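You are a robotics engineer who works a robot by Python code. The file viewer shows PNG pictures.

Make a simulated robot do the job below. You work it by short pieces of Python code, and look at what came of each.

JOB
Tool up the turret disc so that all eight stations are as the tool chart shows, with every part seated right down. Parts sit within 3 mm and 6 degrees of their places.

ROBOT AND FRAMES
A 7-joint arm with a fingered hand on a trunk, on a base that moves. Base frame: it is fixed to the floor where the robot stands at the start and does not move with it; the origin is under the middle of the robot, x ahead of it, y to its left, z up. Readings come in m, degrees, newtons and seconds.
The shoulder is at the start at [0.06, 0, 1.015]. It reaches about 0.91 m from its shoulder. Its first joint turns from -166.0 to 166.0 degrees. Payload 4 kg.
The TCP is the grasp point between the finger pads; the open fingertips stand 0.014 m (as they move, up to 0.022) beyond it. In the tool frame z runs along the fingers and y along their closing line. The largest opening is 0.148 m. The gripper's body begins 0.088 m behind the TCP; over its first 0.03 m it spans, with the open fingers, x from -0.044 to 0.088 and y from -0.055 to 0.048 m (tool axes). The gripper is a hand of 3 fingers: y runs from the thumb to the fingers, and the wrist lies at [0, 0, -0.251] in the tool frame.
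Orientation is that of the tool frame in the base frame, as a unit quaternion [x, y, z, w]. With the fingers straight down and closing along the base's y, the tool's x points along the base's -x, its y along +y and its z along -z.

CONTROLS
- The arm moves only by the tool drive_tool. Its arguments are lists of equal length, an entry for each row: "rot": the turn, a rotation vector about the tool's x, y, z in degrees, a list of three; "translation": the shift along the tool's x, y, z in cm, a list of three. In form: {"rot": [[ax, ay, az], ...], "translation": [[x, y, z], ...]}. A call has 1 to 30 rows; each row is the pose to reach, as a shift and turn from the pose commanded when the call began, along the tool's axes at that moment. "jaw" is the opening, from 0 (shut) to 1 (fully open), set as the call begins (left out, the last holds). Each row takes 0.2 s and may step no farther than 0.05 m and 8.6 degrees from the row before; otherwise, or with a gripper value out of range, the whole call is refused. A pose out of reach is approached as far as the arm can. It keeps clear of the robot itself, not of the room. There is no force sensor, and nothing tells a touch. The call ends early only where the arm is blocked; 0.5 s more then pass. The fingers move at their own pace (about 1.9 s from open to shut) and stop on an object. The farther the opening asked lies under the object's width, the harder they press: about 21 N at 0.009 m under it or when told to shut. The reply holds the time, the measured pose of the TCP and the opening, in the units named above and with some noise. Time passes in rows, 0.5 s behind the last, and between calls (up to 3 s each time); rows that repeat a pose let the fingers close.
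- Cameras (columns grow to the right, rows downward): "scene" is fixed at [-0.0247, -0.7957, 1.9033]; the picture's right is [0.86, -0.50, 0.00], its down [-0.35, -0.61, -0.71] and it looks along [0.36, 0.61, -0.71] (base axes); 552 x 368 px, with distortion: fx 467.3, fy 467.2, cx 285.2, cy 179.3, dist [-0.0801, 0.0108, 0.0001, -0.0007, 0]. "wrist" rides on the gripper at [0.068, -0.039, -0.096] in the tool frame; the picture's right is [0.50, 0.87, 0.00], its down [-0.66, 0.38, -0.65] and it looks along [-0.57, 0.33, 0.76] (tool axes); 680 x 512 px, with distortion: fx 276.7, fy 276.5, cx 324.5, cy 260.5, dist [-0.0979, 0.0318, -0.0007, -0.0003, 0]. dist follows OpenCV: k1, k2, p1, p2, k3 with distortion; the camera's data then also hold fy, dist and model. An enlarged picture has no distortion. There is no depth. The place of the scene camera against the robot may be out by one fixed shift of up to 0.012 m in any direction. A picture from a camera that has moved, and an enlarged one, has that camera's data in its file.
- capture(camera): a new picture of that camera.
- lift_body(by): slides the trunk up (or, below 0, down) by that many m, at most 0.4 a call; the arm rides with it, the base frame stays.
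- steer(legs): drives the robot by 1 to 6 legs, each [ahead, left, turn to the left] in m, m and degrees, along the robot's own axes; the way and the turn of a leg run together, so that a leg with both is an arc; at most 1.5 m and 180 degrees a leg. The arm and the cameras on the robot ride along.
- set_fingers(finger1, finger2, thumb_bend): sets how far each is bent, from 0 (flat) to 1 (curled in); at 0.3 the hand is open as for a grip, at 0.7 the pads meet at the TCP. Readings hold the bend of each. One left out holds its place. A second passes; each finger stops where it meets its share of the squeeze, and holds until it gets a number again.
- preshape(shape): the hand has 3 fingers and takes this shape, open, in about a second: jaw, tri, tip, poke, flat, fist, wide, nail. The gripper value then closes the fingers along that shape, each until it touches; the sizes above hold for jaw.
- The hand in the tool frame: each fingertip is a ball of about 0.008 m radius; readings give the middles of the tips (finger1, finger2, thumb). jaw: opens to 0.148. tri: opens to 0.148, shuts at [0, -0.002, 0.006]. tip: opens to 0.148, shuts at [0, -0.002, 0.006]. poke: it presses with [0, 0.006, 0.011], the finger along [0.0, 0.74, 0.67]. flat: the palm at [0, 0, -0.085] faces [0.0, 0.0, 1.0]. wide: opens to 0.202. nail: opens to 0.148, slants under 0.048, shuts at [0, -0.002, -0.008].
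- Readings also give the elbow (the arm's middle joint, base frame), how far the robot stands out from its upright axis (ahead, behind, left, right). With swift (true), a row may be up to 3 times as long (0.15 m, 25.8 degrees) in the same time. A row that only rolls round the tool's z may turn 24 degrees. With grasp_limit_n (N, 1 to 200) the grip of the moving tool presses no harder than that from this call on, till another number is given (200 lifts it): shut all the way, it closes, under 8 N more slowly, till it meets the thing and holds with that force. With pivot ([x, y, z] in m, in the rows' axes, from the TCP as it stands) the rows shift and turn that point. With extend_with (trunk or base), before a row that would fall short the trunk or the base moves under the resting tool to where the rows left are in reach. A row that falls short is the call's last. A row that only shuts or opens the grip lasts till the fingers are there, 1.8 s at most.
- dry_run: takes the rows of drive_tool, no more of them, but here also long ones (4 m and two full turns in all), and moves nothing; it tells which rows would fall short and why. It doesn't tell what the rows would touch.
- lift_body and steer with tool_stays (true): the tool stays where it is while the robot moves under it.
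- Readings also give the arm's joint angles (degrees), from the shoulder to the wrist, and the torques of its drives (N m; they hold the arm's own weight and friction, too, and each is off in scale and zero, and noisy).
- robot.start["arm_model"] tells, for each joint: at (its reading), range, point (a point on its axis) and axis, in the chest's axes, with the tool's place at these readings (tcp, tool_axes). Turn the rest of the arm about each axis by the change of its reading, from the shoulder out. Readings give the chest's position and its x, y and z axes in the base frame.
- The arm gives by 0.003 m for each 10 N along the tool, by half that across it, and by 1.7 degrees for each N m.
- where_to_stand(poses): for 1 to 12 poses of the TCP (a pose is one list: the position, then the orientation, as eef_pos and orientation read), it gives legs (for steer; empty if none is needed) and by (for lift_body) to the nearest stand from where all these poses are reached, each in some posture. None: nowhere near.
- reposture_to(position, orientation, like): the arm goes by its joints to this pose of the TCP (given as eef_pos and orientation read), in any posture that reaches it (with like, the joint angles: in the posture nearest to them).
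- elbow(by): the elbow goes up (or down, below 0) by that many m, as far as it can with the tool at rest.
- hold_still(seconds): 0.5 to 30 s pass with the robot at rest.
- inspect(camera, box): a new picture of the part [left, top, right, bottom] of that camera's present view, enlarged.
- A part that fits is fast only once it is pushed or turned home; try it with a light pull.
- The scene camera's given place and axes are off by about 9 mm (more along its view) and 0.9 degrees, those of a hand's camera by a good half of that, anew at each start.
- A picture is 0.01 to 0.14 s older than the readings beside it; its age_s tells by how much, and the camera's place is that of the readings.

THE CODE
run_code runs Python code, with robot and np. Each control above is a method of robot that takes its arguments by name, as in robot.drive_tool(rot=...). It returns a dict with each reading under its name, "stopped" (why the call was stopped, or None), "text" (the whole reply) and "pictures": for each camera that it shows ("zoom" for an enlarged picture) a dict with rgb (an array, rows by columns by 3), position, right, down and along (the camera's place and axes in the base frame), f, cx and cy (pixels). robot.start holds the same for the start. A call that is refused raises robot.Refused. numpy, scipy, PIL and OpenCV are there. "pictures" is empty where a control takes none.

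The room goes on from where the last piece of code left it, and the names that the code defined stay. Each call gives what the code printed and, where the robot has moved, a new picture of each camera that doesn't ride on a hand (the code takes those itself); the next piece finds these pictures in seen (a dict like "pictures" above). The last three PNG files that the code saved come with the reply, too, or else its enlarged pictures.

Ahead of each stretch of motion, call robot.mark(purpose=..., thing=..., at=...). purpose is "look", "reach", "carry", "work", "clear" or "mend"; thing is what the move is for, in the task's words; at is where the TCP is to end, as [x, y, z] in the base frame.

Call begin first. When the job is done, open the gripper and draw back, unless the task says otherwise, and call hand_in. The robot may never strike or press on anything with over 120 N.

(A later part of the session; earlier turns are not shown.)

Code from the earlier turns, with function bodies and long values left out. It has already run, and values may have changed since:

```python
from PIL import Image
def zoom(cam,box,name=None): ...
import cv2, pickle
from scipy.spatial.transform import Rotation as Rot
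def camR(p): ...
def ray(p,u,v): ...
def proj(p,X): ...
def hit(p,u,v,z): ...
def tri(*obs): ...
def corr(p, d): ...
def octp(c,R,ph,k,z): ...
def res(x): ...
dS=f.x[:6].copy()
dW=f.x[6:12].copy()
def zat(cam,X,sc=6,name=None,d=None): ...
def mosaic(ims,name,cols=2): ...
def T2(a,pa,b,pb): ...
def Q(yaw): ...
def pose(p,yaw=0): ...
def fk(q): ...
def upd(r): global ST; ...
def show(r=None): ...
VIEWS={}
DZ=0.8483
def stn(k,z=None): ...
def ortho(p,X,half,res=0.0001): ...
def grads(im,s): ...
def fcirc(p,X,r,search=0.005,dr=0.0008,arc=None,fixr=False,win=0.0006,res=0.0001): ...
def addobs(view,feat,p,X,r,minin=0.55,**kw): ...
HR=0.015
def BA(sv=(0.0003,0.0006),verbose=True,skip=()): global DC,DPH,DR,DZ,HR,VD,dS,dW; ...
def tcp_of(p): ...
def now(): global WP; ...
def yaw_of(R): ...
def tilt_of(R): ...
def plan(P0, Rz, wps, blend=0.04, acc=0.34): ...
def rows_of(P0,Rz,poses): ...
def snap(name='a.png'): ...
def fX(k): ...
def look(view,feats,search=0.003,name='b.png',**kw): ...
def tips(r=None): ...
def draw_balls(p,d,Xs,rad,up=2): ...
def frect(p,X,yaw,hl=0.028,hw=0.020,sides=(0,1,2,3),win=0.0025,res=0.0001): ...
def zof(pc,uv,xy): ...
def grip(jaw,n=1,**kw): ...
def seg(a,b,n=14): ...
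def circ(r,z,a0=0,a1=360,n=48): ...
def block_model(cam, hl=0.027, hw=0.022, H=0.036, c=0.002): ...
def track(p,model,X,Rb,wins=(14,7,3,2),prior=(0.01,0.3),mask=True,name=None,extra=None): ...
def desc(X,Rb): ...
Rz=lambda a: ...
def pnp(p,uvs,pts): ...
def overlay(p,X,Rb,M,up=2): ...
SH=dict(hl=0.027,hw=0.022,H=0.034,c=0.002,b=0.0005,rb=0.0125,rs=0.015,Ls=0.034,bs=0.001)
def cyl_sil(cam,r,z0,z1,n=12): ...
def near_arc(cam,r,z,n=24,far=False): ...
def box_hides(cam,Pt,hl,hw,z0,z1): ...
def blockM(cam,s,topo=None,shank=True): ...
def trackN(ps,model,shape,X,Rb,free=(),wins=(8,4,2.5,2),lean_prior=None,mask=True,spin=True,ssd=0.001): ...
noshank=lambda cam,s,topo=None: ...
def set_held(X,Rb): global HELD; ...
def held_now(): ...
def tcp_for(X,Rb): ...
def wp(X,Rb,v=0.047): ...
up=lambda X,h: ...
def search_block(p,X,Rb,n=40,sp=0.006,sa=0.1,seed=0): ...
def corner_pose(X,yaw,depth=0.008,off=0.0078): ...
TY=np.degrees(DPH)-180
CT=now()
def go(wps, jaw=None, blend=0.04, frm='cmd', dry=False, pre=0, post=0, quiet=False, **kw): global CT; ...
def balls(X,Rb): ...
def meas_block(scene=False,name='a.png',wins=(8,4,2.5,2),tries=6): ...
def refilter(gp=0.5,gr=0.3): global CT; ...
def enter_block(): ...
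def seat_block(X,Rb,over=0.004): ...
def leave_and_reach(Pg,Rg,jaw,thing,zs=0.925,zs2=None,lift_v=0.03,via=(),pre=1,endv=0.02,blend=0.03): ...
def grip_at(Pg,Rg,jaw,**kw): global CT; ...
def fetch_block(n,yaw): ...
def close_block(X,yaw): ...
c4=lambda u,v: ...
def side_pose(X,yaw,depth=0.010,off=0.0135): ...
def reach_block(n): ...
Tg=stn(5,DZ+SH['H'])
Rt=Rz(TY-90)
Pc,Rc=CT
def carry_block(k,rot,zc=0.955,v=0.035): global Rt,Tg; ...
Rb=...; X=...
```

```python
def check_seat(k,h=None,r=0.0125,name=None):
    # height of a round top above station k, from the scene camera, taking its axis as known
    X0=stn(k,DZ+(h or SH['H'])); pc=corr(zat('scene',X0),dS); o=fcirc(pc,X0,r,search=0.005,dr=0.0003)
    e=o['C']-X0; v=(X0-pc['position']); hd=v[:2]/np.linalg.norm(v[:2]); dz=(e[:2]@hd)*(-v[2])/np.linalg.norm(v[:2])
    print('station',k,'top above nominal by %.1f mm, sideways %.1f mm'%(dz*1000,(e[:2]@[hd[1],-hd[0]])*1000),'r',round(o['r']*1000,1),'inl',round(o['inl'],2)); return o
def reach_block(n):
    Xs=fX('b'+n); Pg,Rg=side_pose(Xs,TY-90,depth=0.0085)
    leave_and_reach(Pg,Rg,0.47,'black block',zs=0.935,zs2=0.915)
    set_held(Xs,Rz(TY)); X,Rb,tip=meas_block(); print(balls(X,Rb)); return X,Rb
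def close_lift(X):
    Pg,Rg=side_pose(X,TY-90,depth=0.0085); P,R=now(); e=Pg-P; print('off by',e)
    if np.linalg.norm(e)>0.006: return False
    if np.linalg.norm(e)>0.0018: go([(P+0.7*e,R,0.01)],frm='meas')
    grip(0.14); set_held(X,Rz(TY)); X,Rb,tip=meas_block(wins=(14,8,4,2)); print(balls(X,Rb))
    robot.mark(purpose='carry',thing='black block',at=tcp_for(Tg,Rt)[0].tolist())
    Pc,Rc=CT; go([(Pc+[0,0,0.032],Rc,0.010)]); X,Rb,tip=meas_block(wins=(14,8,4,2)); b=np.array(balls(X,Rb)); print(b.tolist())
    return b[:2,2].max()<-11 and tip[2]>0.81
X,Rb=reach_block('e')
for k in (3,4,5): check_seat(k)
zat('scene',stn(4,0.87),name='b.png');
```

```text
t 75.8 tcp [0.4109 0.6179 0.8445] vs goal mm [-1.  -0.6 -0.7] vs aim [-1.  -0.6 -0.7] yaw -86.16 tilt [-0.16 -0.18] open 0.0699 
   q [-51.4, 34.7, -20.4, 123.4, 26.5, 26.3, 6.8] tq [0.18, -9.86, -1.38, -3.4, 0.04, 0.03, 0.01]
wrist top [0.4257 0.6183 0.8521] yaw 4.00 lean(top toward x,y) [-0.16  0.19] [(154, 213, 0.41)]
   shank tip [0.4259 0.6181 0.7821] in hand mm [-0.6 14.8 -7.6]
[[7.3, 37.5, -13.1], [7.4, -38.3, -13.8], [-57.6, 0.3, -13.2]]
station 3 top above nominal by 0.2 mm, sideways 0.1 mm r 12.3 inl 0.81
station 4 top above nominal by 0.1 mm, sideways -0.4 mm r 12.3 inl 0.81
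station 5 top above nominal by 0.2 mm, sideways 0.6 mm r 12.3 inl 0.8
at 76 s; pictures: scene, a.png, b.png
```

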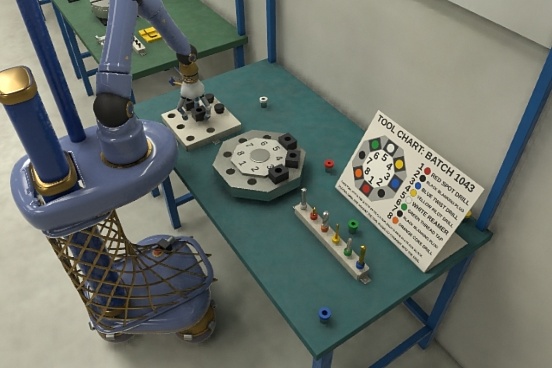

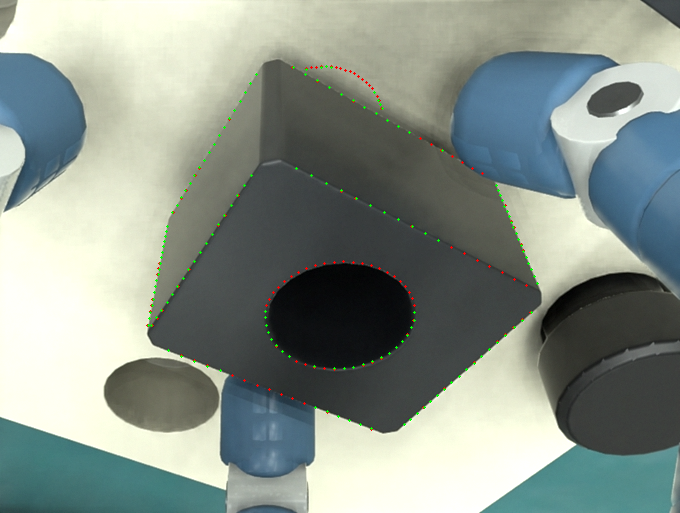

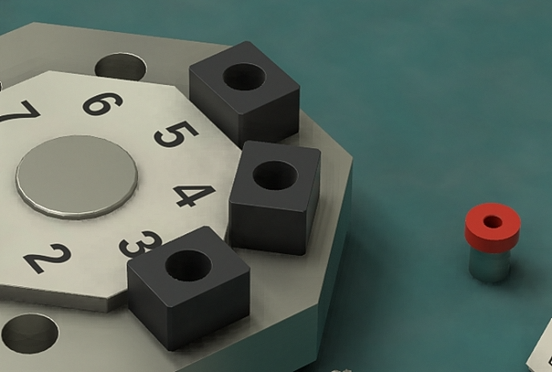

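```python
PLUGV=[zat('wrist',[0.510,0.625,0.82],4),zat('wrist',[0.504,0.71,0.82],4)]
Tg=stn(6,DZ+SH['H']); Rt=Rz(TY-45)
if close_lift(X):
    X,Rb,tip=carry_block(6,-45)
    if np.linalg.norm(tip[:2]-Tg[:2])<0.005 and np.array(balls(X,Rb))[:2,2].max()<-10:
        X,Rb,tip=enter_block()
        if X[2]<Tg[2]+0.030: X,Rb,tip=seat_block(X,Rb,over=0.003)
```

```text
off by [ 0.0014 -0.0005 -0.0009]
t 77.2 open 0.0415 bend [0.59, 0.59, 0.61] tips [[0.0273, 0.0116, 0.0054], [-0.0268, 0.0116, 0.0056], [-0.0005, -0.0204, 0.0026]] tcp [0.4129 0.6189 0.8436] None
wrist top [0.4257 0.6188 0.8518] yaw 3.19 lean(top toward x,y) [-0.12  0.25] [(123, 212, 0.41)]
   shank tip [0.4258 0.6185 0.7818] in hand mm [-0.9 12.8 -8.2]
[[-1.5, 28.2, -13.5], [-0.9, -25.9, -13.9], [-33.2, 0.1, -10.7]]
t 78.5 tcp [0.4112 0.6178 0.8789] vs goal mm [-0.2 -0.3  2. ] vs aim [-0.2 -0.3  2. ] yaw -86.13 tilt [-0.17 -0.1 ] open 0.0408 
   q [-54.0, 29.9, -23.8, 123.4, 23.0, 31.2, 9.7] tq [-0.25, -10.54, -2.05, -5.23, 0.05, -0.09, 0.02]
wrist top [0.4246 0.6183 0.8862] yaw 4.17 lean(top toward x,y) [2.58 0.17] [(133, 214, 0.35)]
   shank tip [0.4214 0.6181 0.8163] in hand mm [-0.4 13.4 -7.4]
[[-1.1, 27.7, -12.9], [-2.0, -26.8, -12.5], [-33.3, 0.8, -10.6]]
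t 82.0 tcp [0.5663 0.3602 0.9144] vs goal mm [ 0.4  1.  -1.3] vs aim [ 0.4  1.  -1.3] yaw -131.45 tilt [ 1.51 -1.5 ] open 0.0392 
   q [-23.6, 39.2, -38.6, 103.9, 31.3, 46.2, 11.5] tq [-0.42, -12.66, -5.4, -6.24, -0.1, -0.14, 0.03]
wrist top [0.5764 0.3505 0.9217] yaw -41.39 lean(top toward x,y) [ 0.09 -0.24] [(143, 214, 0.35)]
both  top [0.5765 0.3507 0.9221] yaw -41.31 lean(top toward x,y) [ 0.14 -0.21] [(120, 214, 0.47), (196, 249, 0.41)]
   shank tip [0.5763 0.3508 0.8517] in hand mm [-0.6 14.2 -6.8]
[[-2.1, 27.9, -12.5], [-2.6, -26.5, -11.5], [-33.0, 0.4, -11.4]] target [0.5754 0.3502 0.8786]
t 83.3 tcp [0.5652 0.3586 0.8984] vs goal mm [-0.1 -1.2  0.2] vs aim [ 0.  -0.7 -0.5] yaw -131.45 tilt [ 1.69 -1.64] open 0.0395 
   q [-22.7, 40.6, -37.3, 104.6, 32.5, 43.8, 10.5] tq [-0.03, -12.64, -4.98, -6.23, 0.06, -0.23, 0.01]
wrist top [0.5753 0.3489 0.9059] yaw -41.47 lean(top toward x,y) [ 0.26 -0.53] [(127, 215, 0.41)]
   shank tip [0.575  0.3496 0.8359] in hand mm [-0.5 14.3 -6.9]
[[-1.8, 27.0, -13.4], [-2.5, -26.6, -11.6], [-32.9, 0.3, -11.8]] target [0.5754 0.3502 0.8786]
t 84.8 tcp [0.565  0.3595 0.8719] vs goal mm [-0.1 -0.5  2.6] vs aim [-0.1 -0.5  2.6] yaw -130.95 tilt [ 1.99 -1.97] open 0.0397 
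   q [-21.2, 43.2, -34.7, 105.5, 34.5, 39.8, 8.7] tq [-0.45, -11.48, -3.98, -5.4, 0.1, 0.11, 0.09]
wrist top [0.5752 0.35   0.8795] yaw -41.20 lean(top toward x,y) [-0.29  0.62] [(127, 213, 0.4)]
   shank tip [0.5755 0.3492 0.8095] in hand mm [-0.6 14.3 -6.9]
[[-1.1, 27.5, -12.1], [-2.5, -26.5, -11.7], [-33.6, 0.1, -11.1]] target [0.5754 0.3502 0.8786]
at 85 s; pictures: scene, a.png
```

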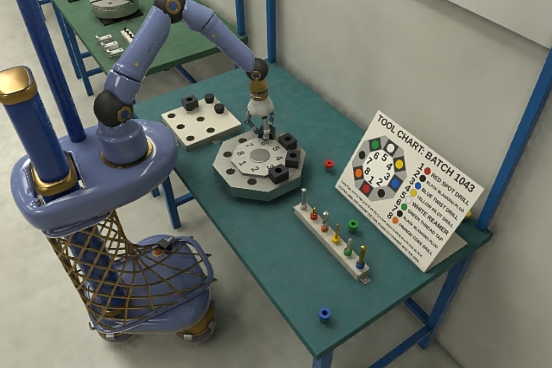

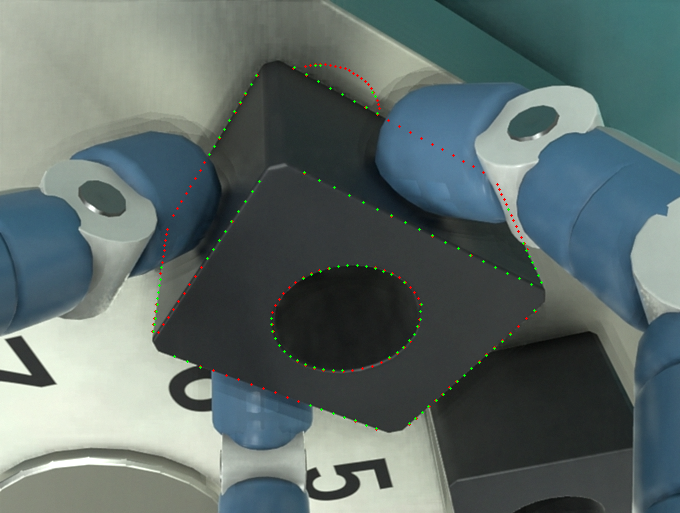

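```python
def side_pose(X,yaw,depth=0.010,off=0.0135):
    R=Q(yaw); return np.array(X)+R.apply([0,-off,0])-[0,0,0.0098],R
X,Rb=reach_block('f'); check_seat(6)
PLUGV+=[zat('wrist',[0.510,0.625,0.82],4),zat('wrist',[0.504,0.71,0.82],4)]
Tg=stn(8,DZ+SH['H']); Rt=Rz(TY+45)
if close_lift(X):
    X,Rb,tip=carry_block(8,45)
    if np.linalg.norm(tip[:2]-Tg[:2])<0.005 and np.array(balls(X,Rb))[:2,2].max()<-10:
        X,Rb,tip=enter_block()
        if X[2]<Tg[2]+0.030: X,Rb,tip=seat_block(X,Rb,over=0.002)
mosaic(PLUGV,'b.png')
```

```text
t 89.7 tcp [0.4076 0.7017 0.844 ] vs goal mm [ 1.5 -1.5  0.1] vs aim [ 1.5 -1.5  0.1] yaw -85.98 tilt [ 0.16 -0.15] open 0.0691 
   q [-61.7, 40.0, -22.2, 113.0, 27.0, 32.1, 17.2] tq [-0.22, -11.01, -1.85, -3.96, 0.08, -0.01, 0.04]
wrist top [0.4219 0.7034 0.8532] yaw 3.92 lean(top toward x,y) [-0.23 -0.11] [(163, 213, 0.32)]
   shank tip [0.4222 0.7036 0.7832] in hand mm [ 0.6 14.4 -9.2]
[[7.1, 36.4, -15.8], [7.4, -38.2, -15.3], [-56.0, -0.8, -14.8]]
station 6 top above nominal by 0.6 mm, sideways -0.2 mm r 12.3 inl 0.71
off by [ 0.0008  0.0008 -0.0006]
t 91.9 open 0.0403 bend [0.58, 0.59, 0.61] tips [[0.0266, 0.0133, 0.0053], [-0.0263, 0.0123, 0.005], [0.0002, -0.0193, 0.0035]] tcp [0.4065 0.7027 0.8431] None
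wrist top [0.42   0.7033 0.8533] yaw 3.27 lean(top toward x,y) [ 0.77 -0.23] [(123, 214, 0.32)]
   shank tip [0.419  0.7036 0.7833] in hand mm [ -0.3  13.5 -10.2]
[[-0.4, 26.8, -15.7], [-0.7, -26.1, -15.0], [-32.7, 0.0, -14.1]]
t 93.8 tcp [0.406  0.7028 0.8758] vs goal mm [-0.8  0.3 -0.2] vs aim [-0.8  0.3 -0.2] yaw -85.98 tilt [-0.12 -0.16] open 0.0402 
   q [-63.5, 36.0, -24.6, 112.8, 24.3, 36.4, 19.5] tq [-0.21, -12.35, -2.93, -5.89, -0.02, -0.03, 0.05]
wrist top [0.4212 0.7039 0.8854] yaw 3.41 lean(top toward x,y) [3.47 0.08] [(134, 214, 0.33)]
   shank tip [0.4169 0.7038 0.8155] in hand mm [-0.  15.2 -9.7]
[[-1.3, 26.5, -15.2], [-1.7, -26.4, -14.7], [-32.6, -0.5, -13.8]]
t 97.7 tcp [0.401  0.3268 0.9122] vs goal mm [-2.7 -1.3 -0.9] vs aim [-2.7 -1.3 -0.9] yaw -40.6 tilt [2.48 2.61] open 0.0391 
   q [-13.0, 17.8, -33.4, 137.3, 27.4, 29.0, -92.4] tq [-0.49, -8.12, -1.51, -5.28, 0.1, -0.02, 0.09]
wrist top [0.4114 0.3385 0.9221] yaw 49.11 lean(top toward x,y) [0.54 0.13] [(128, 215, 0.27)]
both  top [0.4113 0.3386 0.9221] yaw 48.99 lean(top toward x,y) [0.44 0.34] [(129, 215, 0.42), (153, 245, 0.41)]
   shank tip [0.4107 0.3383 0.8521] in hand mm [-0.3 16.2 -8.9]
[[-1.5, 27.9, -15.1], [-1.7, -25.4, -13.7], [-33.5, -0.0, -13.5]] target [0.4131 0.3392 0.8786]
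t 98.7 tcp [0.4034 0.3283 0.8954] vs goal mm [ 0.6  0.7 -0.2] vs aim [-0.7  0.1 -0.7] yaw -40.63 tilt [2.95 2.63] open 0.039 
   q [-9.9, 20.2, -30.0, 137.8, 31.8, 26.0, -96.3] tq [-0.2, -8.65, -1.43, -4.56, 0.1, 0.03, 0.04]
wrist top [0.4137 0.3398 0.9053] yaw 49.28 lean(top toward x,y) [ 0.38 -0.29] [(126, 216, 0.42)]
   shank tip [0.4133 0.3402 0.8353] in hand mm [-0.5 16.1 -8.8]
[[-1.4, 27.9, -15.2], [-1.7, -25.4, -13.4], [-33.5, 0.1, -13.3]] target [0.4131 0.3392 0.8786]
t 100.0 tcp [0.405  0.3289 0.8701] vs goal mm [1.3 0.9 2. ] vs aim [1.3 0.9 2. ] yaw -41.06 tilt [3.14 2.32] open 0.0386 
   q [-5.1, 24.4, -24.5, 138.1, 37.7, 21.4, -101.4] tq [0.09, -7.92, -0.6, -3.0, 0.11, 0.14, 0.04]
wrist top [0.4152 0.3406 0.88  ] yaw 48.28 lean(top toward x,y) [-0.08  0.98] [(131, 215, 0.44)]
   shank tip [0.4152 0.3394 0.81  ] in hand mm [-0.1 16.2 -8.8]
[[-1.5, 27.7, -14.9], [-1.4, -25.6, -13.9], [-33.4, -0.4, -13.7]] target [0.4131 0.3392 0.8786]
at 100 s; pictures: scene, a.png, b.png
```

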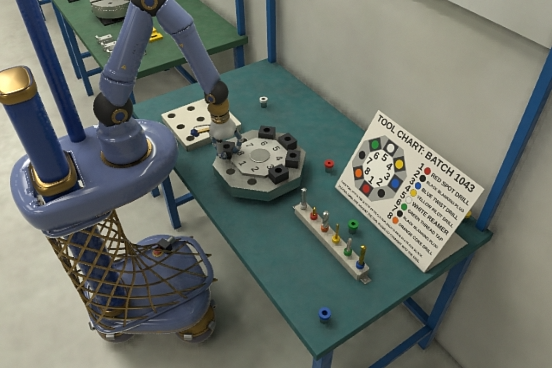

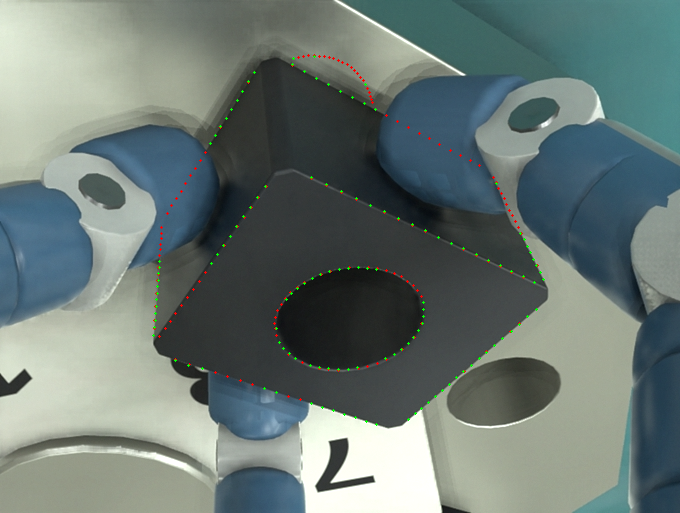

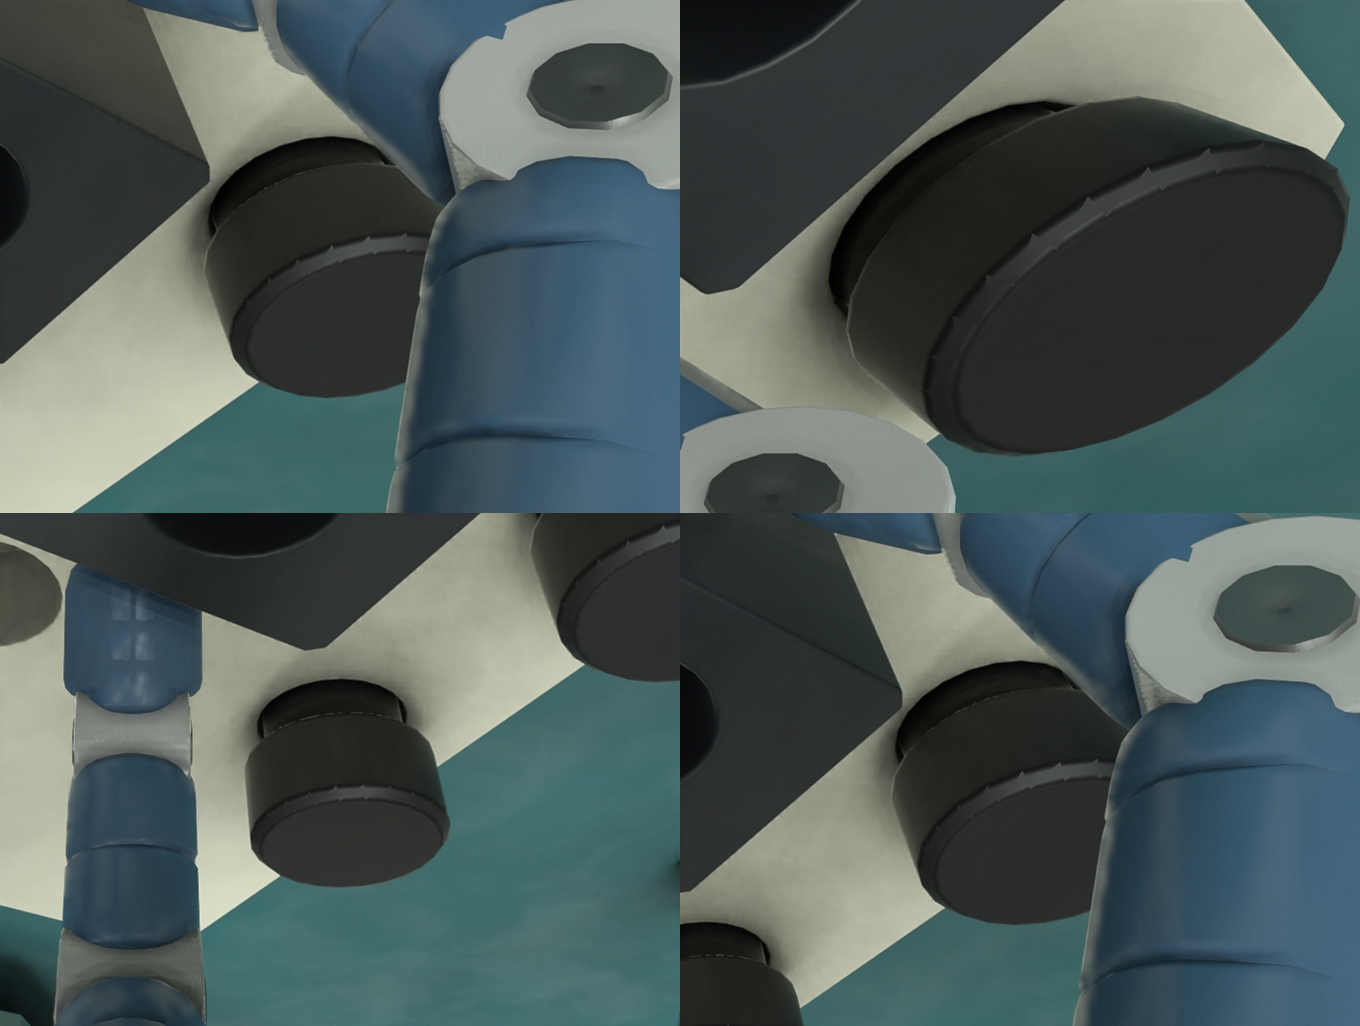

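```python
def cyl_hides(cam,Pt,r,z0,z1):
    d=cam-Pt; ta=(z0-Pt[:,2])/d[:,2]; tb=(z1-Pt[:,2])/d[:,2]; lo=np.maximum(np.minimum(ta,tb),1e-4); hi=np.minimum(np.maximum(ta,tb),1)
    t=np.clip(-(Pt[:,:2]*d[:,:2]).sum(1)/(d[:,:2]**2).sum(1),lo,np.maximum(hi,lo))
    return (hi>lo)&(np.linalg.norm(Pt[:,:2]+d[:,:2]*t[:,None],axis=1)<r)
def make_stack(parts_fn):
    # parts_fn(shape) -> cylinders (r, ztop, zbot, bevel at top, weight of top edge), bores (r, z), extra occluders
    def model(cam,s,topo=None):
        new=topo is None
        if new: topo=dict(cam=cam)
        cam=topo['cam']; cyl,bores,occ=parts_fn(s); M=[];own=[]
        def add(A,w,i): M.append(np.c_[A,np.full(len(A),w)]); own.extend([i]*len(A))
        for i,(r,z0,z1,b,wt) in enumerate(cyl):
            if wt>0:
                el=(cam[2]-z0)/np.hypot(*cam[:2])
                add(near_arc(cam,r-b*0.35,z0-b*0.35*(1 if el<1 else 1.3),30,far=True),1,i)
                add(near_arc(cam,r-b/2,z0-b/2,30),wt,i)
            add(cyl_sil(cam,r,z0-b,z1,max(8,int(0.02/0.0015))),1,i); add(near_arc(cam,r,z1,30),1,i)
        for r,z in bores: add(circ(r,z,n=36),0.7,-1)
        M=np.vstack(M)
        if new:
            own=np.array(own); vis=np.ones(len(M),bool)
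            for i,(r,z0,z1) in enumerate([c[:3] for c in cyl]+list(occ)):
                vis&=(own==i)|((own==-1)&(i<len(cyl)))|~cyl_hides(cam,M[:,:3],r+0.0004,z1,z0)
            topo['v']=vis
        return M[topo['v']],topo
    return model
plugM=make_stack(lambda s:([(s['rh'],0,-s['hh'],s['b'],0.3),(s['rs'],-s['hh'],-s['hh']-s['Ls'],0,0)],[],[]))
SP=dict(rh=0.0195,hh=0.018,b=0.0015,rs=0.015,Ls=0.010)
sP=corr(zat('scene',[0.508,0.66,0.83]),dS)
ps=[corr(PLUGV[2],dW),sP,corr(VIEWS['v2'][6],dW)]
Xp=tri((ps[0],351,845-513),(ps[2],888-680,726-513))[0]; print(Xp)
o=trackN(ps,plugM,SP,Xp,Rz(0),free=('rh','hh','Ls','rs'),ssd=0.003,wins=(14,8,4,2),lean_prior=(np.zeros(2),0.001),spin=False); print(desc(o['X'],o['R']),o['info'],{k:round(v*1000,2) for k,v in o['shape'].items()})
SP=o['shape']; Xp=o['X']; vis=o['vis']
o=trackN([corr(PLUGV[3],dW),sP,ps[2]],plugM,SP,Xp+Rz(TY).apply([0,0.085,0]),Rz(0),wins=(10,4,2),lean_prior=(np.zeros(2),0.001),spin=False); print(desc(o['X'],o['R']),o['info']); Xq=o['X']
mosaic(vis+o['vis'][:1],'a.png')
```

```text
[0.5102 0.626  0.8385]
top [0.5106 0.6261 0.8379] yaw -0.00 lean(top toward x,y) [-0.01  0.  ] [(106, 152, 0.4), (15, 150, 1.19), (70, 121, 0.68)] {'rh': np.float64(19.69), 'hh': np.float64(16.72), 'b': 1.5, 'rs': np.float64(16.06), 'Ls': np.float64(10.16)}
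top [0.5043 0.7105 0.8388] yaw 0.00 lean(top toward x,y) [0. 0.] [(62, 145, 0.61), (54, 150, 0.9), (70, 129, 0.61)]
at 100 s; pictures: a.png
```

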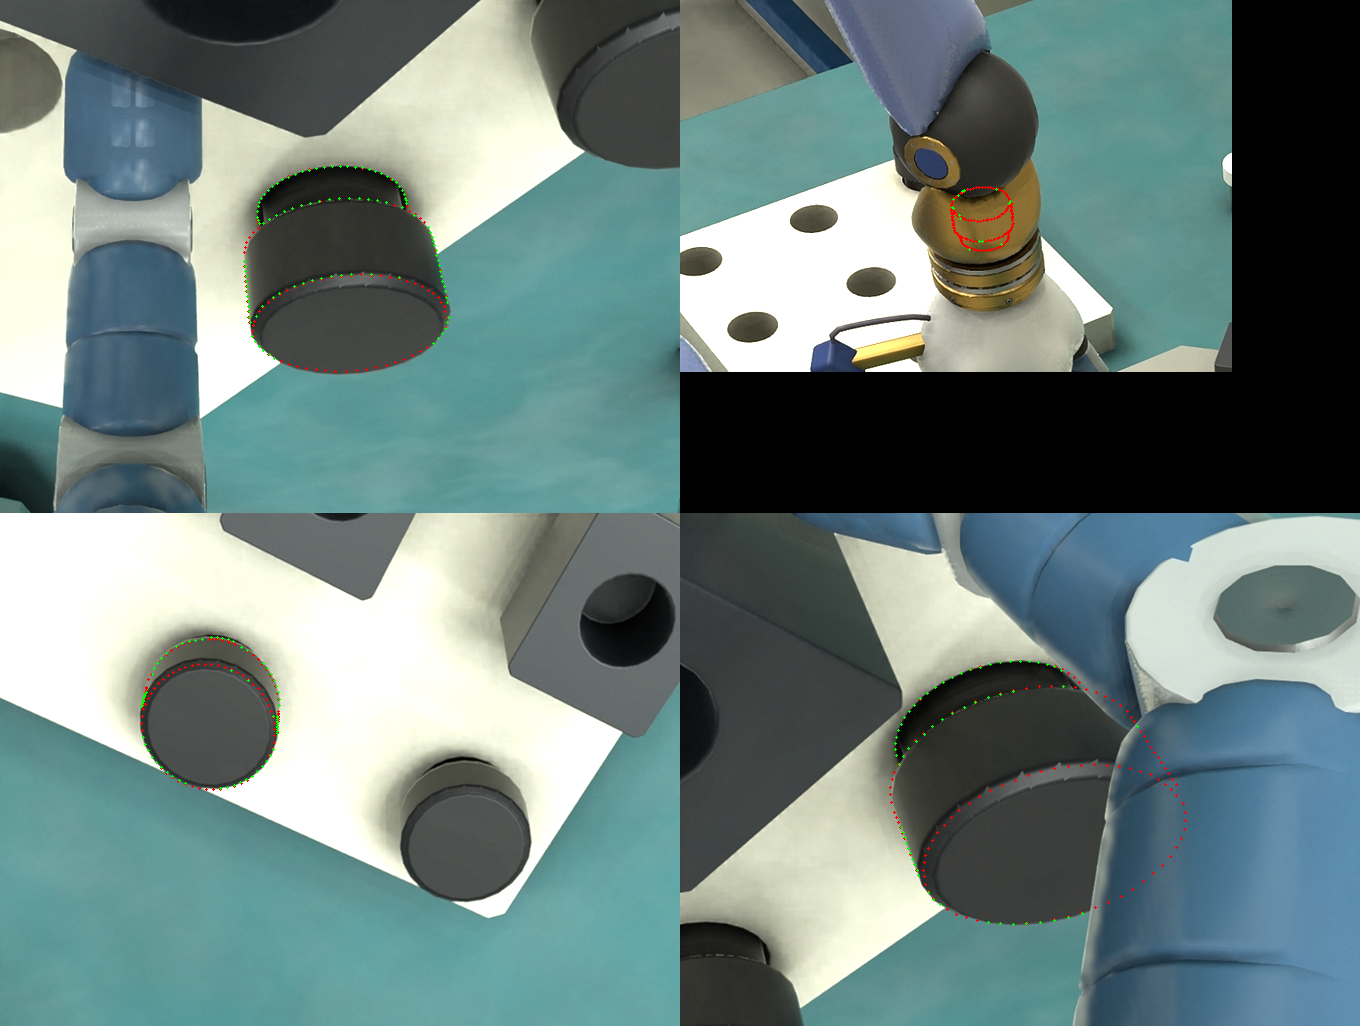

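```python
SP=dict(rh=0.020,hh=0.0175,b=0.002,rs=0.0149,Ls=0.0345)
def meas(model,shape,length,scene=False,name='a.png',wins=(10,5,3,2),sc=3.2,tries=5,zc=None,good=0.62,mask=True,lp=None,free=()):
    X,Rb=held_now(); C=X+Rb.apply([0,0,-length*0.35 if zc is None else zc]); ps=[corr(zat('wrist',C,sc),dW)]; rng=np.random.default_rng(1); o=None
    for i in range(tries):
        k=float(i>0); t=trackN(ps,model,shape,X+k*rng.normal(size=3)*0.0012,Rot.from_rotvec(k*rng.normal(size=3)*[.03,.03,0])*Rb,wins=wins,spin=False,mask=mask,lean_prior=lp,free=free,ssd=0.002)
        if o is None or t['info'][0][0]>o['info'][0][0]: o=t
        if o['info'][0][0]>good*o['info'][0][1]: break
    print('wrist',desc(o['X'],o['R']),o['info']); vis=o['vis']
    if scene:
        ps.append(corr(zat('scene',C),dS)); o=trackN(ps,model,shape,o['X'],o['R'],wins=(4,3,2),spin=False,mask=mask,lean_prior=lp,free=free,ssd=0.002); print('both ',desc(o['X'],o['R']),o['info']); vis=o['vis']
    if free: print({k:round(v*1000,2) for k,v in o['shape'].items()})
    global LAST; LAST=o
    set_held(o['X'],o['R']); tip=o['X']+o['R'].apply([0,0,-length]); print('   lower tip',tip,'in hand mm',(HELD[0]*1000).round(1))
    if name: mosaic(vis,name,len(vis))
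    return o['X'],o['R'],tip
UPR=(np.zeros(2),0.002)
Rg=Q(TY-45); Pg=Xp-[0,0,0.0035]
leave_and_reach(Pg,Rg,0.45,'black blanking plug',zs=0.925,zs2=0.90)
set_held(Xp,Rz(0)); X,Rb,tip=meas(plugM,dict(SP,Ls=0.0105,rs=0.016),0.03,lp=UPR); print(balls(X,Rb)); check_seat(8);
```

```text
t 104.4 tcp [0.5116 0.6259 0.8346] vs goal mm [ 0.9 -0.2  0.2] vs aim [ 0.9 -0.2  0.2] yaw -41.38 tilt [ 0.21 -0.19] open 0.0663 
   q [-45.6, 45.9, -23.5, 103.1, 28.3, 36.9, -42.8] tq [0.28, -11.8, -2.37, -4.06, 0.02, 0.03, 0.04]
wrist top [0.5075 0.6244 0.839 ] yaw -0.00 lean(top toward x,y) [ 0.01 -0.01] [(65, 129, 0.58)]
   lower tip [0.5075 0.6244 0.809 ] in hand mm [ 2.  -3.8 -4.4]
[[-9.1, 41.0, -11.8], [45.3, -6.2, -9.9], [-22.4, -30.1, -10.7]]
station 8 top above nominal by 0.3 mm, sideways -0.6 mm r 12.3 inl 0.81
at 104 s; pictures: scene, a.png
```

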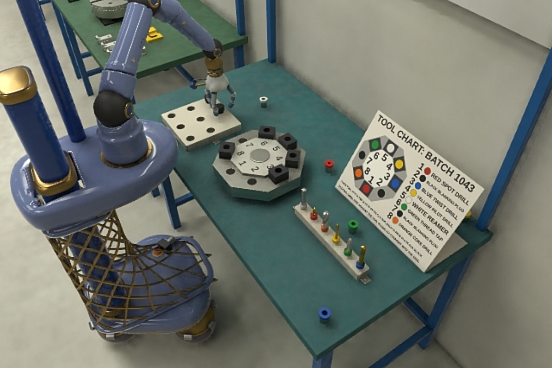

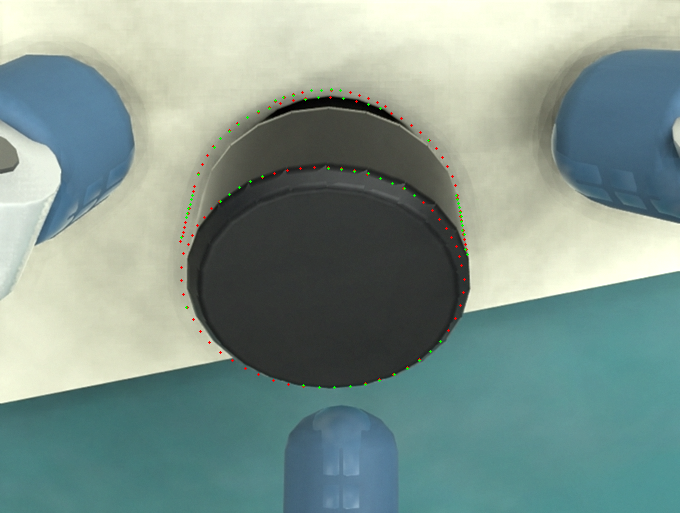

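```python
def make_stack(parts_fn):
    def model(cam,s,topo=None):
        new=topo is None
        if new: topo=dict(cam=cam)
        cam=topo['cam']; cyl,bores,occ=parts_fn(s); M=[];own=[]
        def add(A,w,i): M.append(np.c_[A,np.full(len(A),w)]); own.extend([i]*len(A))
        for i,(r,z0,z1,b,wt) in enumerate(cyl):
            if wt>0:
                el=cam[2]/(np.hypot(*cam[:2])+0.015)
                add(near_arc(cam,r,z0-b,36,far=True) if el>0.8 else near_arc(cam,r-b*0.6,z0-b*0.3,36,far=True),1,i)
                add(near_arc(cam,r,z0-b,30),wt,i)
            add(cyl_sil(cam,r,z0-b,z1,13),1,i); add(near_arc(cam,r,z1,30),1,i)
        for r,z in bores: add(circ(r,z,n=36),0.7,-1)
        M=np.vstack(M)
        if new:
            own=np.array(own); vis=np.ones(len(M),bool)
            for i,(r,z0,z1) in enumerate([c[:3] for c in cyl]+list(occ)):
                vis&=(own==i)|((own==-1)&(i<len(cyl)))|~cyl_hides(cam,M[:,:3],r+0.0004,z1,z0)
            topo['v']=vis
        return M[topo['v']],topo
    return model
plugM=make_stack(lambda s:([(s['rh'],0,-s['hh'],s['b'],0.7),(s['rs'],-s['hh'],-s['hh']-s['Ls'],0,0)],[],[]))
pw=corr(zat('wrist',Xp-[0,0,0.01],3.2),dW)
o=trackN([pw,corr(PLUGV[2],dW),corr(VIEWS['v2'][6],dW),corr(VIEWS['s1'][2],dS)],plugM,dict(SP,rh=0.0195,hh=0.0167,b=0.0017,Ls=0.0102,rs=0.016),Xp,Rz(0),free=('rh','hh','Ls','rs','b'),ssd=0.003,wins=(10,6,4,2),lean_prior=UPR,spin=False)
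print(desc(o['X'],o['R']),o['info'],{k:round(v*1000,2) for k,v in o['shape'].items()}); mosaic(o['vis'],'a.png'); oP=o
print(balls(o['X'],o['R']))
```

```text
top [0.5108 0.6259 0.8393] yaw 0.00 lean(top toward x,y) [-0.    0.01] [(30, 139, 0.83), (136, 158, 0.18), (65, 127, 0.82), (87, 156, 0.76)] {'rh': np.float64(19.7), 'hh': np.float64(18.21), 'b': np.float64(2.82), 'rs': np.float64(16.09), 'Ls': np.float64(10.13)}
[[-12.3, 39.5, -12.0], [42.0, -7.8, -10.2], [-25.7, -31.7, -10.9]]
at 104 s; pictures: a.png
```

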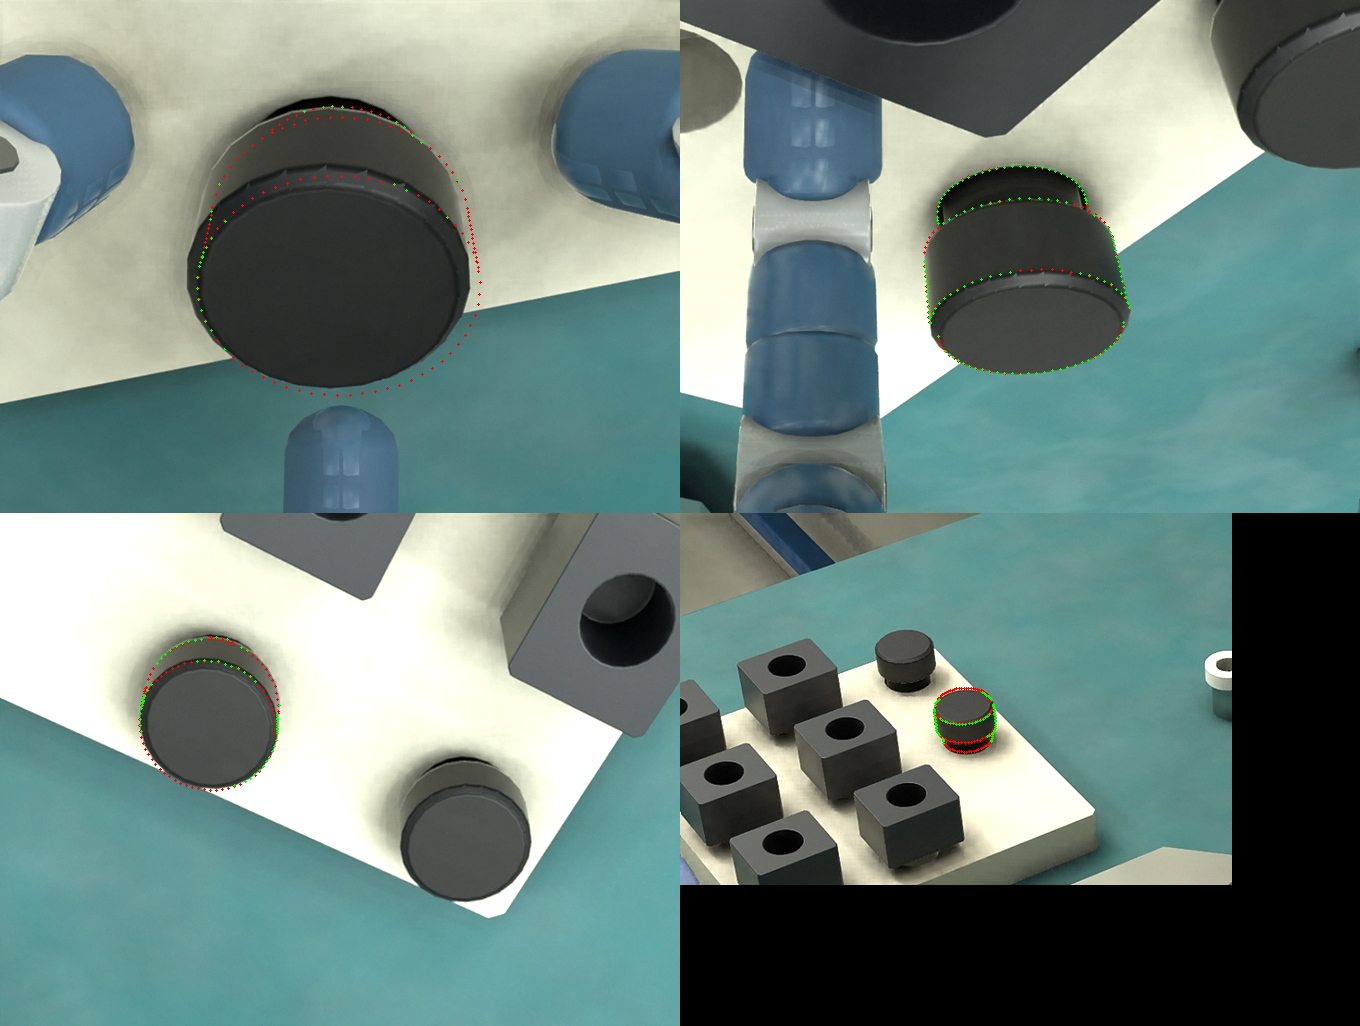

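```python
SPt=dict(oP['shape']); SP=dict(SPt,Ls=0.0345,rs=0.0149); PLEN=SP['hh']+0.036
set_held(Xp+[-0.001,-0.001,0],Rz(0)); X,Rb,tip=meas(plugM,SPt,0.03,lp=UPR,wins=(12,8,4,2),name='b.png')
P,R=now(); e=np.r_[(X-P)[:2],0]; print(e)
grip_at(P+0.7*e,R,0.17)
set_held(X,Rz(0)); X,Rb,tip=meas(plugM,SPt,0.03,wins=(12,8,4,2),name='c.png'); print(balls(X,Rb))
Tg=stn(2,DZ+SP['hh']); robot.mark(purpose='carry',thing='black blanking plug',at=up(Tg,-0.004).tolist())
Pc,Rc=CT; go([(Pc+[0,0,0.034],Rc,0.012)]); X,Rb,tip=meas(plugM,SP,PLEN,scene=True,wins=(12,8,4,2)); print(balls(X,Rb))
```

```text
wrist top [0.5092 0.6247 0.8387] yaw 0.00 lean(top toward x,y) [-0.07  0.04] [(111, 137, 0.35)]
   lower tip [0.5093 0.6247 0.8087] in hand mm [ 1.  -2.4 -4. ]
[-0.0023 -0.0011  0.    ]
grip t 105.3 open 0.0346 bend [0.6, 0.6, 0.6] tips [[0.0218, 0.0126, 0.0052], [-0.0221, 0.0122, 0.0055], [0.0003, -0.0259, 0.0052]] tcp [0.5107 0.6263 0.8357] None
wrist top [0.5107 0.6267 0.8389] yaw -0.01 lean(top toward x,y) [0.05 0.05] [(84, 139, 0.35)]
   lower tip [0.5106 0.6267 0.8089] in hand mm [ 0.3  0.3 -3.2]
[[-8.0, 23.4, -8.4], [24.7, -5.9, -8.6], [-17.3, -19.7, -8.4]]
t 106.6 tcp [0.5097 0.6265 0.8683] vs goal mm [ 0.2  1.3 -0.3] vs aim [ 0.2  1.3 -0.3] yaw -41.37 tilt [ 0.1  -0.07] open 0.0365 
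   q [-47.2, 41.7, -25.3, 103.8, 25.9, 40.2, -40.9] tq [-0.32, -11.39, -3.03, -4.69, -0.07, 0.12, 0.09]
wrist top [0.5094 0.6268 0.8729] yaw -0.02 lean(top toward x,y) [-0.29 -0.42] [(90, 160, 0.32)]
both  top [0.5097 0.6268 0.8725] yaw -0.02 lean(top toward x,y) [-0.63 -0.09] [(90, 160, 0.53), (111, 172, 0.22)]
   lower tip [0.5102 0.6269 0.8183] in hand mm [ 0.2  0.2 -4.3]
[[-7.7, 23.4, -9.3], [23.8, -5.5, -10.1], [-15.8, -18.6, -9.0]]
at 107 s; pictures: scene, b.png, c.png, a.png
```

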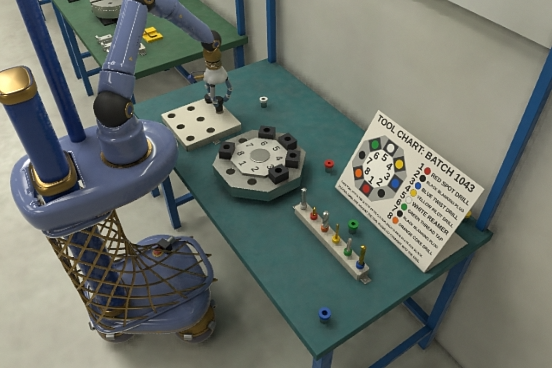

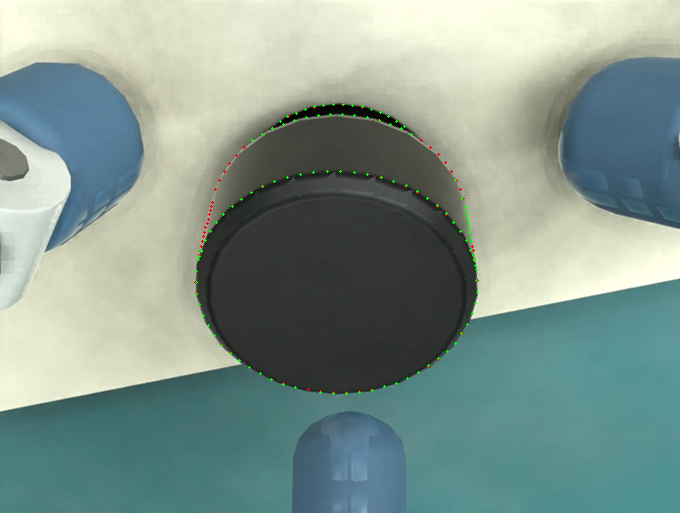

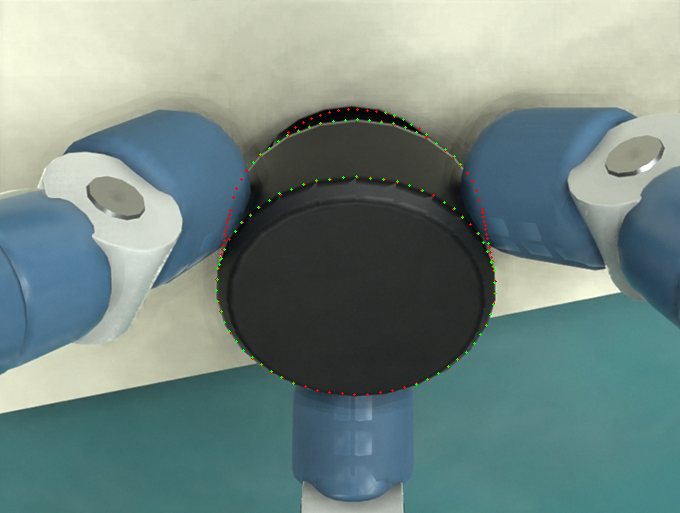

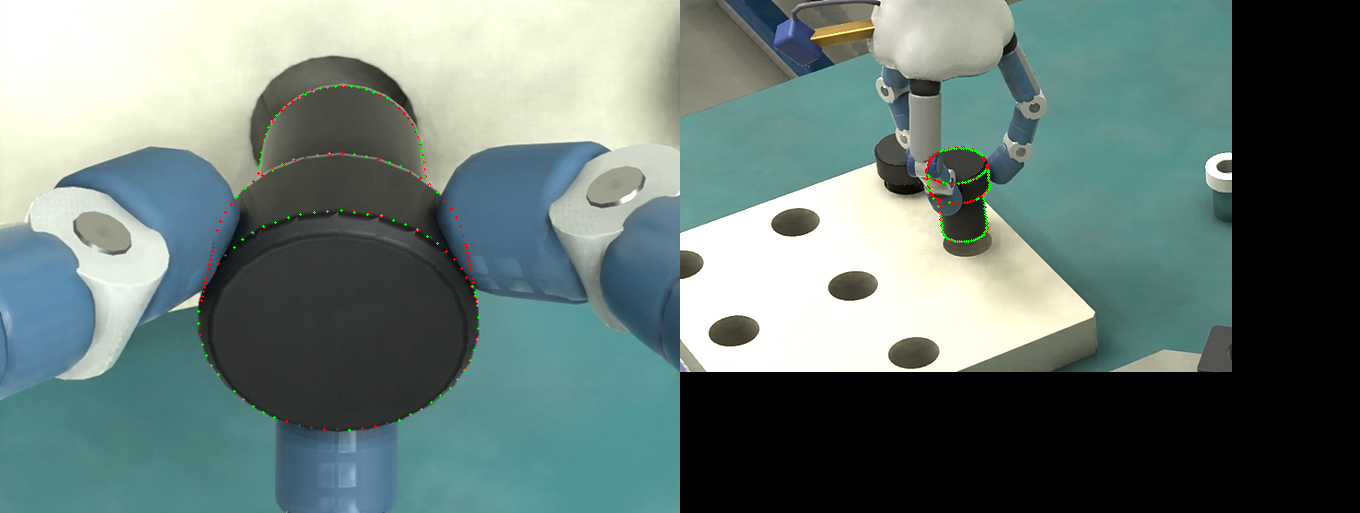

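```python
def find_hole(X0,r,half=80,search=0.004,name='b.png',sc=5):
    pc=corr(zat('wrist',X0,sc),dW); az=np.degrees(np.arctan2(*(pc['position']-X0)[1::-1]))
    o=fcirc(pc,X0,r,search=search,dr=0.0,fixr=True,arc=(az-half,az+half),win=0.0005)
    print('hole',o['C'],'vs nominal mm',((o['C']-X0)*1000).round(1),'inl',round(o['inl'],2))
    if name: Image.fromarray(cv2.resize(o['vis'],None,fx=2,fy=2)).save(name)
    return o['C'] if o['inl']>0.6 else None
def upright_with(yaw):
    # part upright, hand as near as can be to this yaw
    Rb=Q(yaw)*HELD[1]; z=Rb.apply([0,0,1]); ax=np.cross(z,[0,0,1]); return Rot.from_rotvec(ax/max(np.linalg.norm(ax),1e-9)*np.arcsin(np.linalg.norm(ax)))*Rb
def carry_round(thing,yaw,hover,zc,via=(),v=0.045):
    global Rt
    Rt=upright_with(yaw); refilter(); Pc,Rc=CT
    robot.mark(purpose='carry',thing=thing,at=tcp_for(Tg,Rt)[0].tolist())
    Pt,Rh=tcp_for(up(Tg,hover),Rt)
    go([([Pc[0],Pc[1],max(zc,Pc[2]+0.002)],Rc,0.035),*via,([Pt[0],Pt[1],max(zc,Pt[2]+0.03)],Rh,v),(Pt,Rh,0.018)],blend=0.025); refilter()
carry_round('black blanking plug',TY-45,0.048,0.955)
X,Rb,tip=meas(plugM,SP,PLEN,scene=True); print(balls(X,Rb)); Hc=find_hole(stn(2),HR)
```

```text
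t 110.4 tcp [0.4256 0.1755 0.9045] vs goal mm [ 1.5 -1.1 -2.1] vs aim [ 1.5 -1.1 -2.1] yaw -41.17 tilt [-0.34 -0.09] open 0.0363 
   q [6.0, 31.6, -35.5, 117.9, 28.1, 39.3, -108.3] tq [-0.43, -9.41, -2.98, -4.33, -0.05, 0.0, 0.06]
wrist top [0.4256 0.1754 0.9091] yaw 0.18 lean(top toward x,y) [-0.28 -0.47] [(101, 160, 0.25)]
both  top [0.4256 0.1754 0.9093] yaw 0.18 lean(top toward x,y) [-0.3  -0.47] [(104, 160, 0.25), (94, 168, 0.41)]
   lower tip [0.4258 0.1758 0.8551] in hand mm [-0.1 -0.1 -4.8]
[[-7.7, 23.8, -10.0], [24.1, -5.1, -10.1], [-15.8, -18.2, -9.4]]
hole [0.424  0.1765 0.8446] vs nominal mm [-0.1 -0.4  0. ] inl 0.8
at 110 s; pictures: scene, a.png, b.png
```

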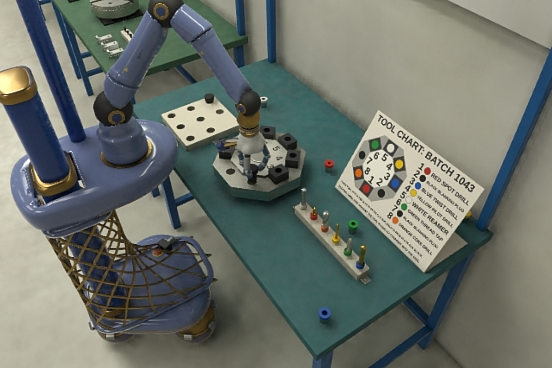

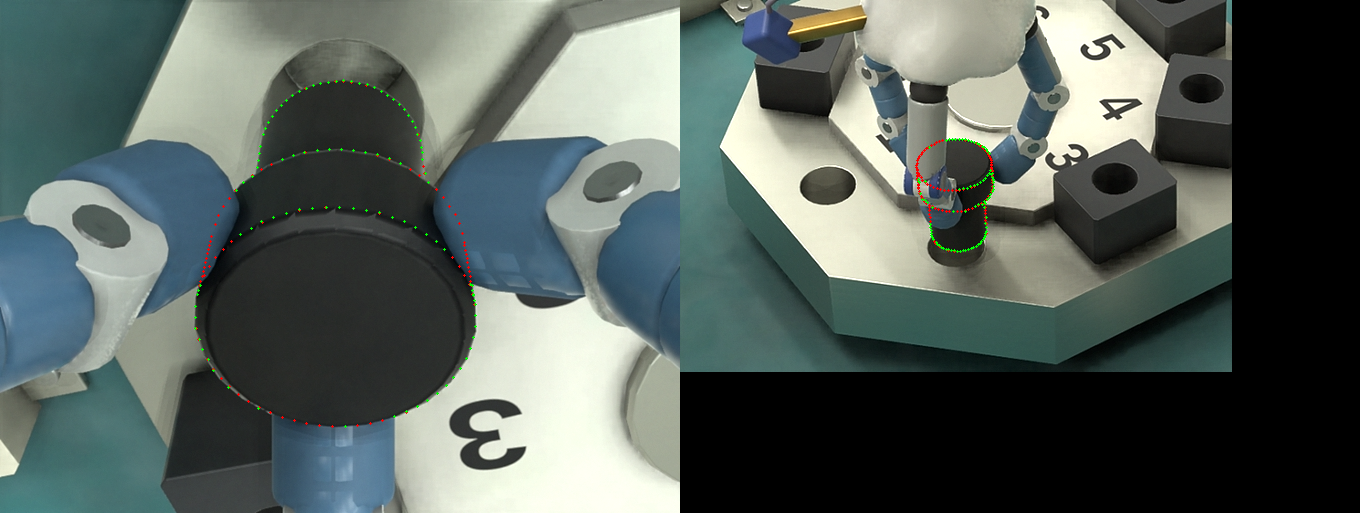

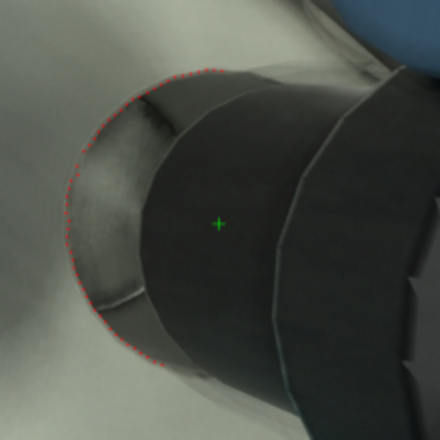

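```python
def enter(tip,Hc,depth=0.008,gain=0.75,v=0.005):
    P,R=now(); d=np.r_[(Hc-tip)[:2]*gain,0]; h=tip[2]-Hc[2]
    go([(P+d-[0,0,max(h-0.003,0.001)],R,v),(P+d-[0,0,h+depth],R,v)],blend=0.001,frm='meas')
def lower(dz,dxy=(0,0),v=0.008):
    Pc,Rc=CT; go([(Pc+[dxy[0],dxy[1],-dz],Rc,v)])
enter(tip,Hc)
X,Rb,tip=meas(plugM,dict(SP,Ls=0.027),PLEN); print(balls(X,Rb))
if tip[2]<DZ-0.004:
    robot.mark(purpose='work',thing='black blanking plug',at=tcp_for(Tg,Rb)[0].tolist())
    lower(X[2]-Tg[2]-0.001); X,Rb,tip=meas(plugM,dict(SP,Ls=0.003),PLEN); print(balls(X,Rb),Tg)
```

```text
t 111.6 tcp [0.4245 0.1771 0.8875] vs goal mm [0.3 1.  1.4] vs aim [1.1 0.5 0.4] yaw -41.18 tilt [-0.35 -0.08] open 0.0366 
   q [7.7, 33.3, -33.4, 118.8, 30.0, 36.5, -110.0] tq [-0.06, -9.06, -2.72, -3.83, -0.07, 0.11, 0.04]
wrist top [0.4248 0.177  0.8926] yaw 0.16 lean(top toward x,y) [ 2.08 -0.6 ] [(88, 156, 0.52)]
   lower tip [0.4228 0.1775 0.8384] in hand mm [-0.3  0.1 -5.2]
[[-7.6, 23.8, -10.7], [24.2, -5.1, -9.5], [-15.8, -18.2, -10.3]]
t 112.9 tcp [0.4244 0.1765 0.86  ] vs goal mm [ 1.1 -0.1  1.7] vs aim [ 1.1 -0.1  1.7] yaw -41.19 tilt [-0.3  -0.03] open 0.0368 
   q [10.6, 36.7, -29.9, 118.9, 32.7, 32.9, -112.3] tq [0.07, -9.38, -2.61, -3.04, -0.05, 0.02, 0.03]
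wrist top [0.4248 0.1763 0.8651] yaw 0.18 lean(top toward x,y) [ 1.45 -1.55] [(69, 122, 0.42)]
   lower tip [0.4234 0.1778 0.8109] in hand mm [-0.3  0.1 -5.1]
[[-7.7, 23.6, -10.9], [23.0, -5.3, -9.4], [-15.9, -18.3, -9.8]] [0.4241 0.1769 0.8628]
at 113 s; pictures: scene, a.png
```

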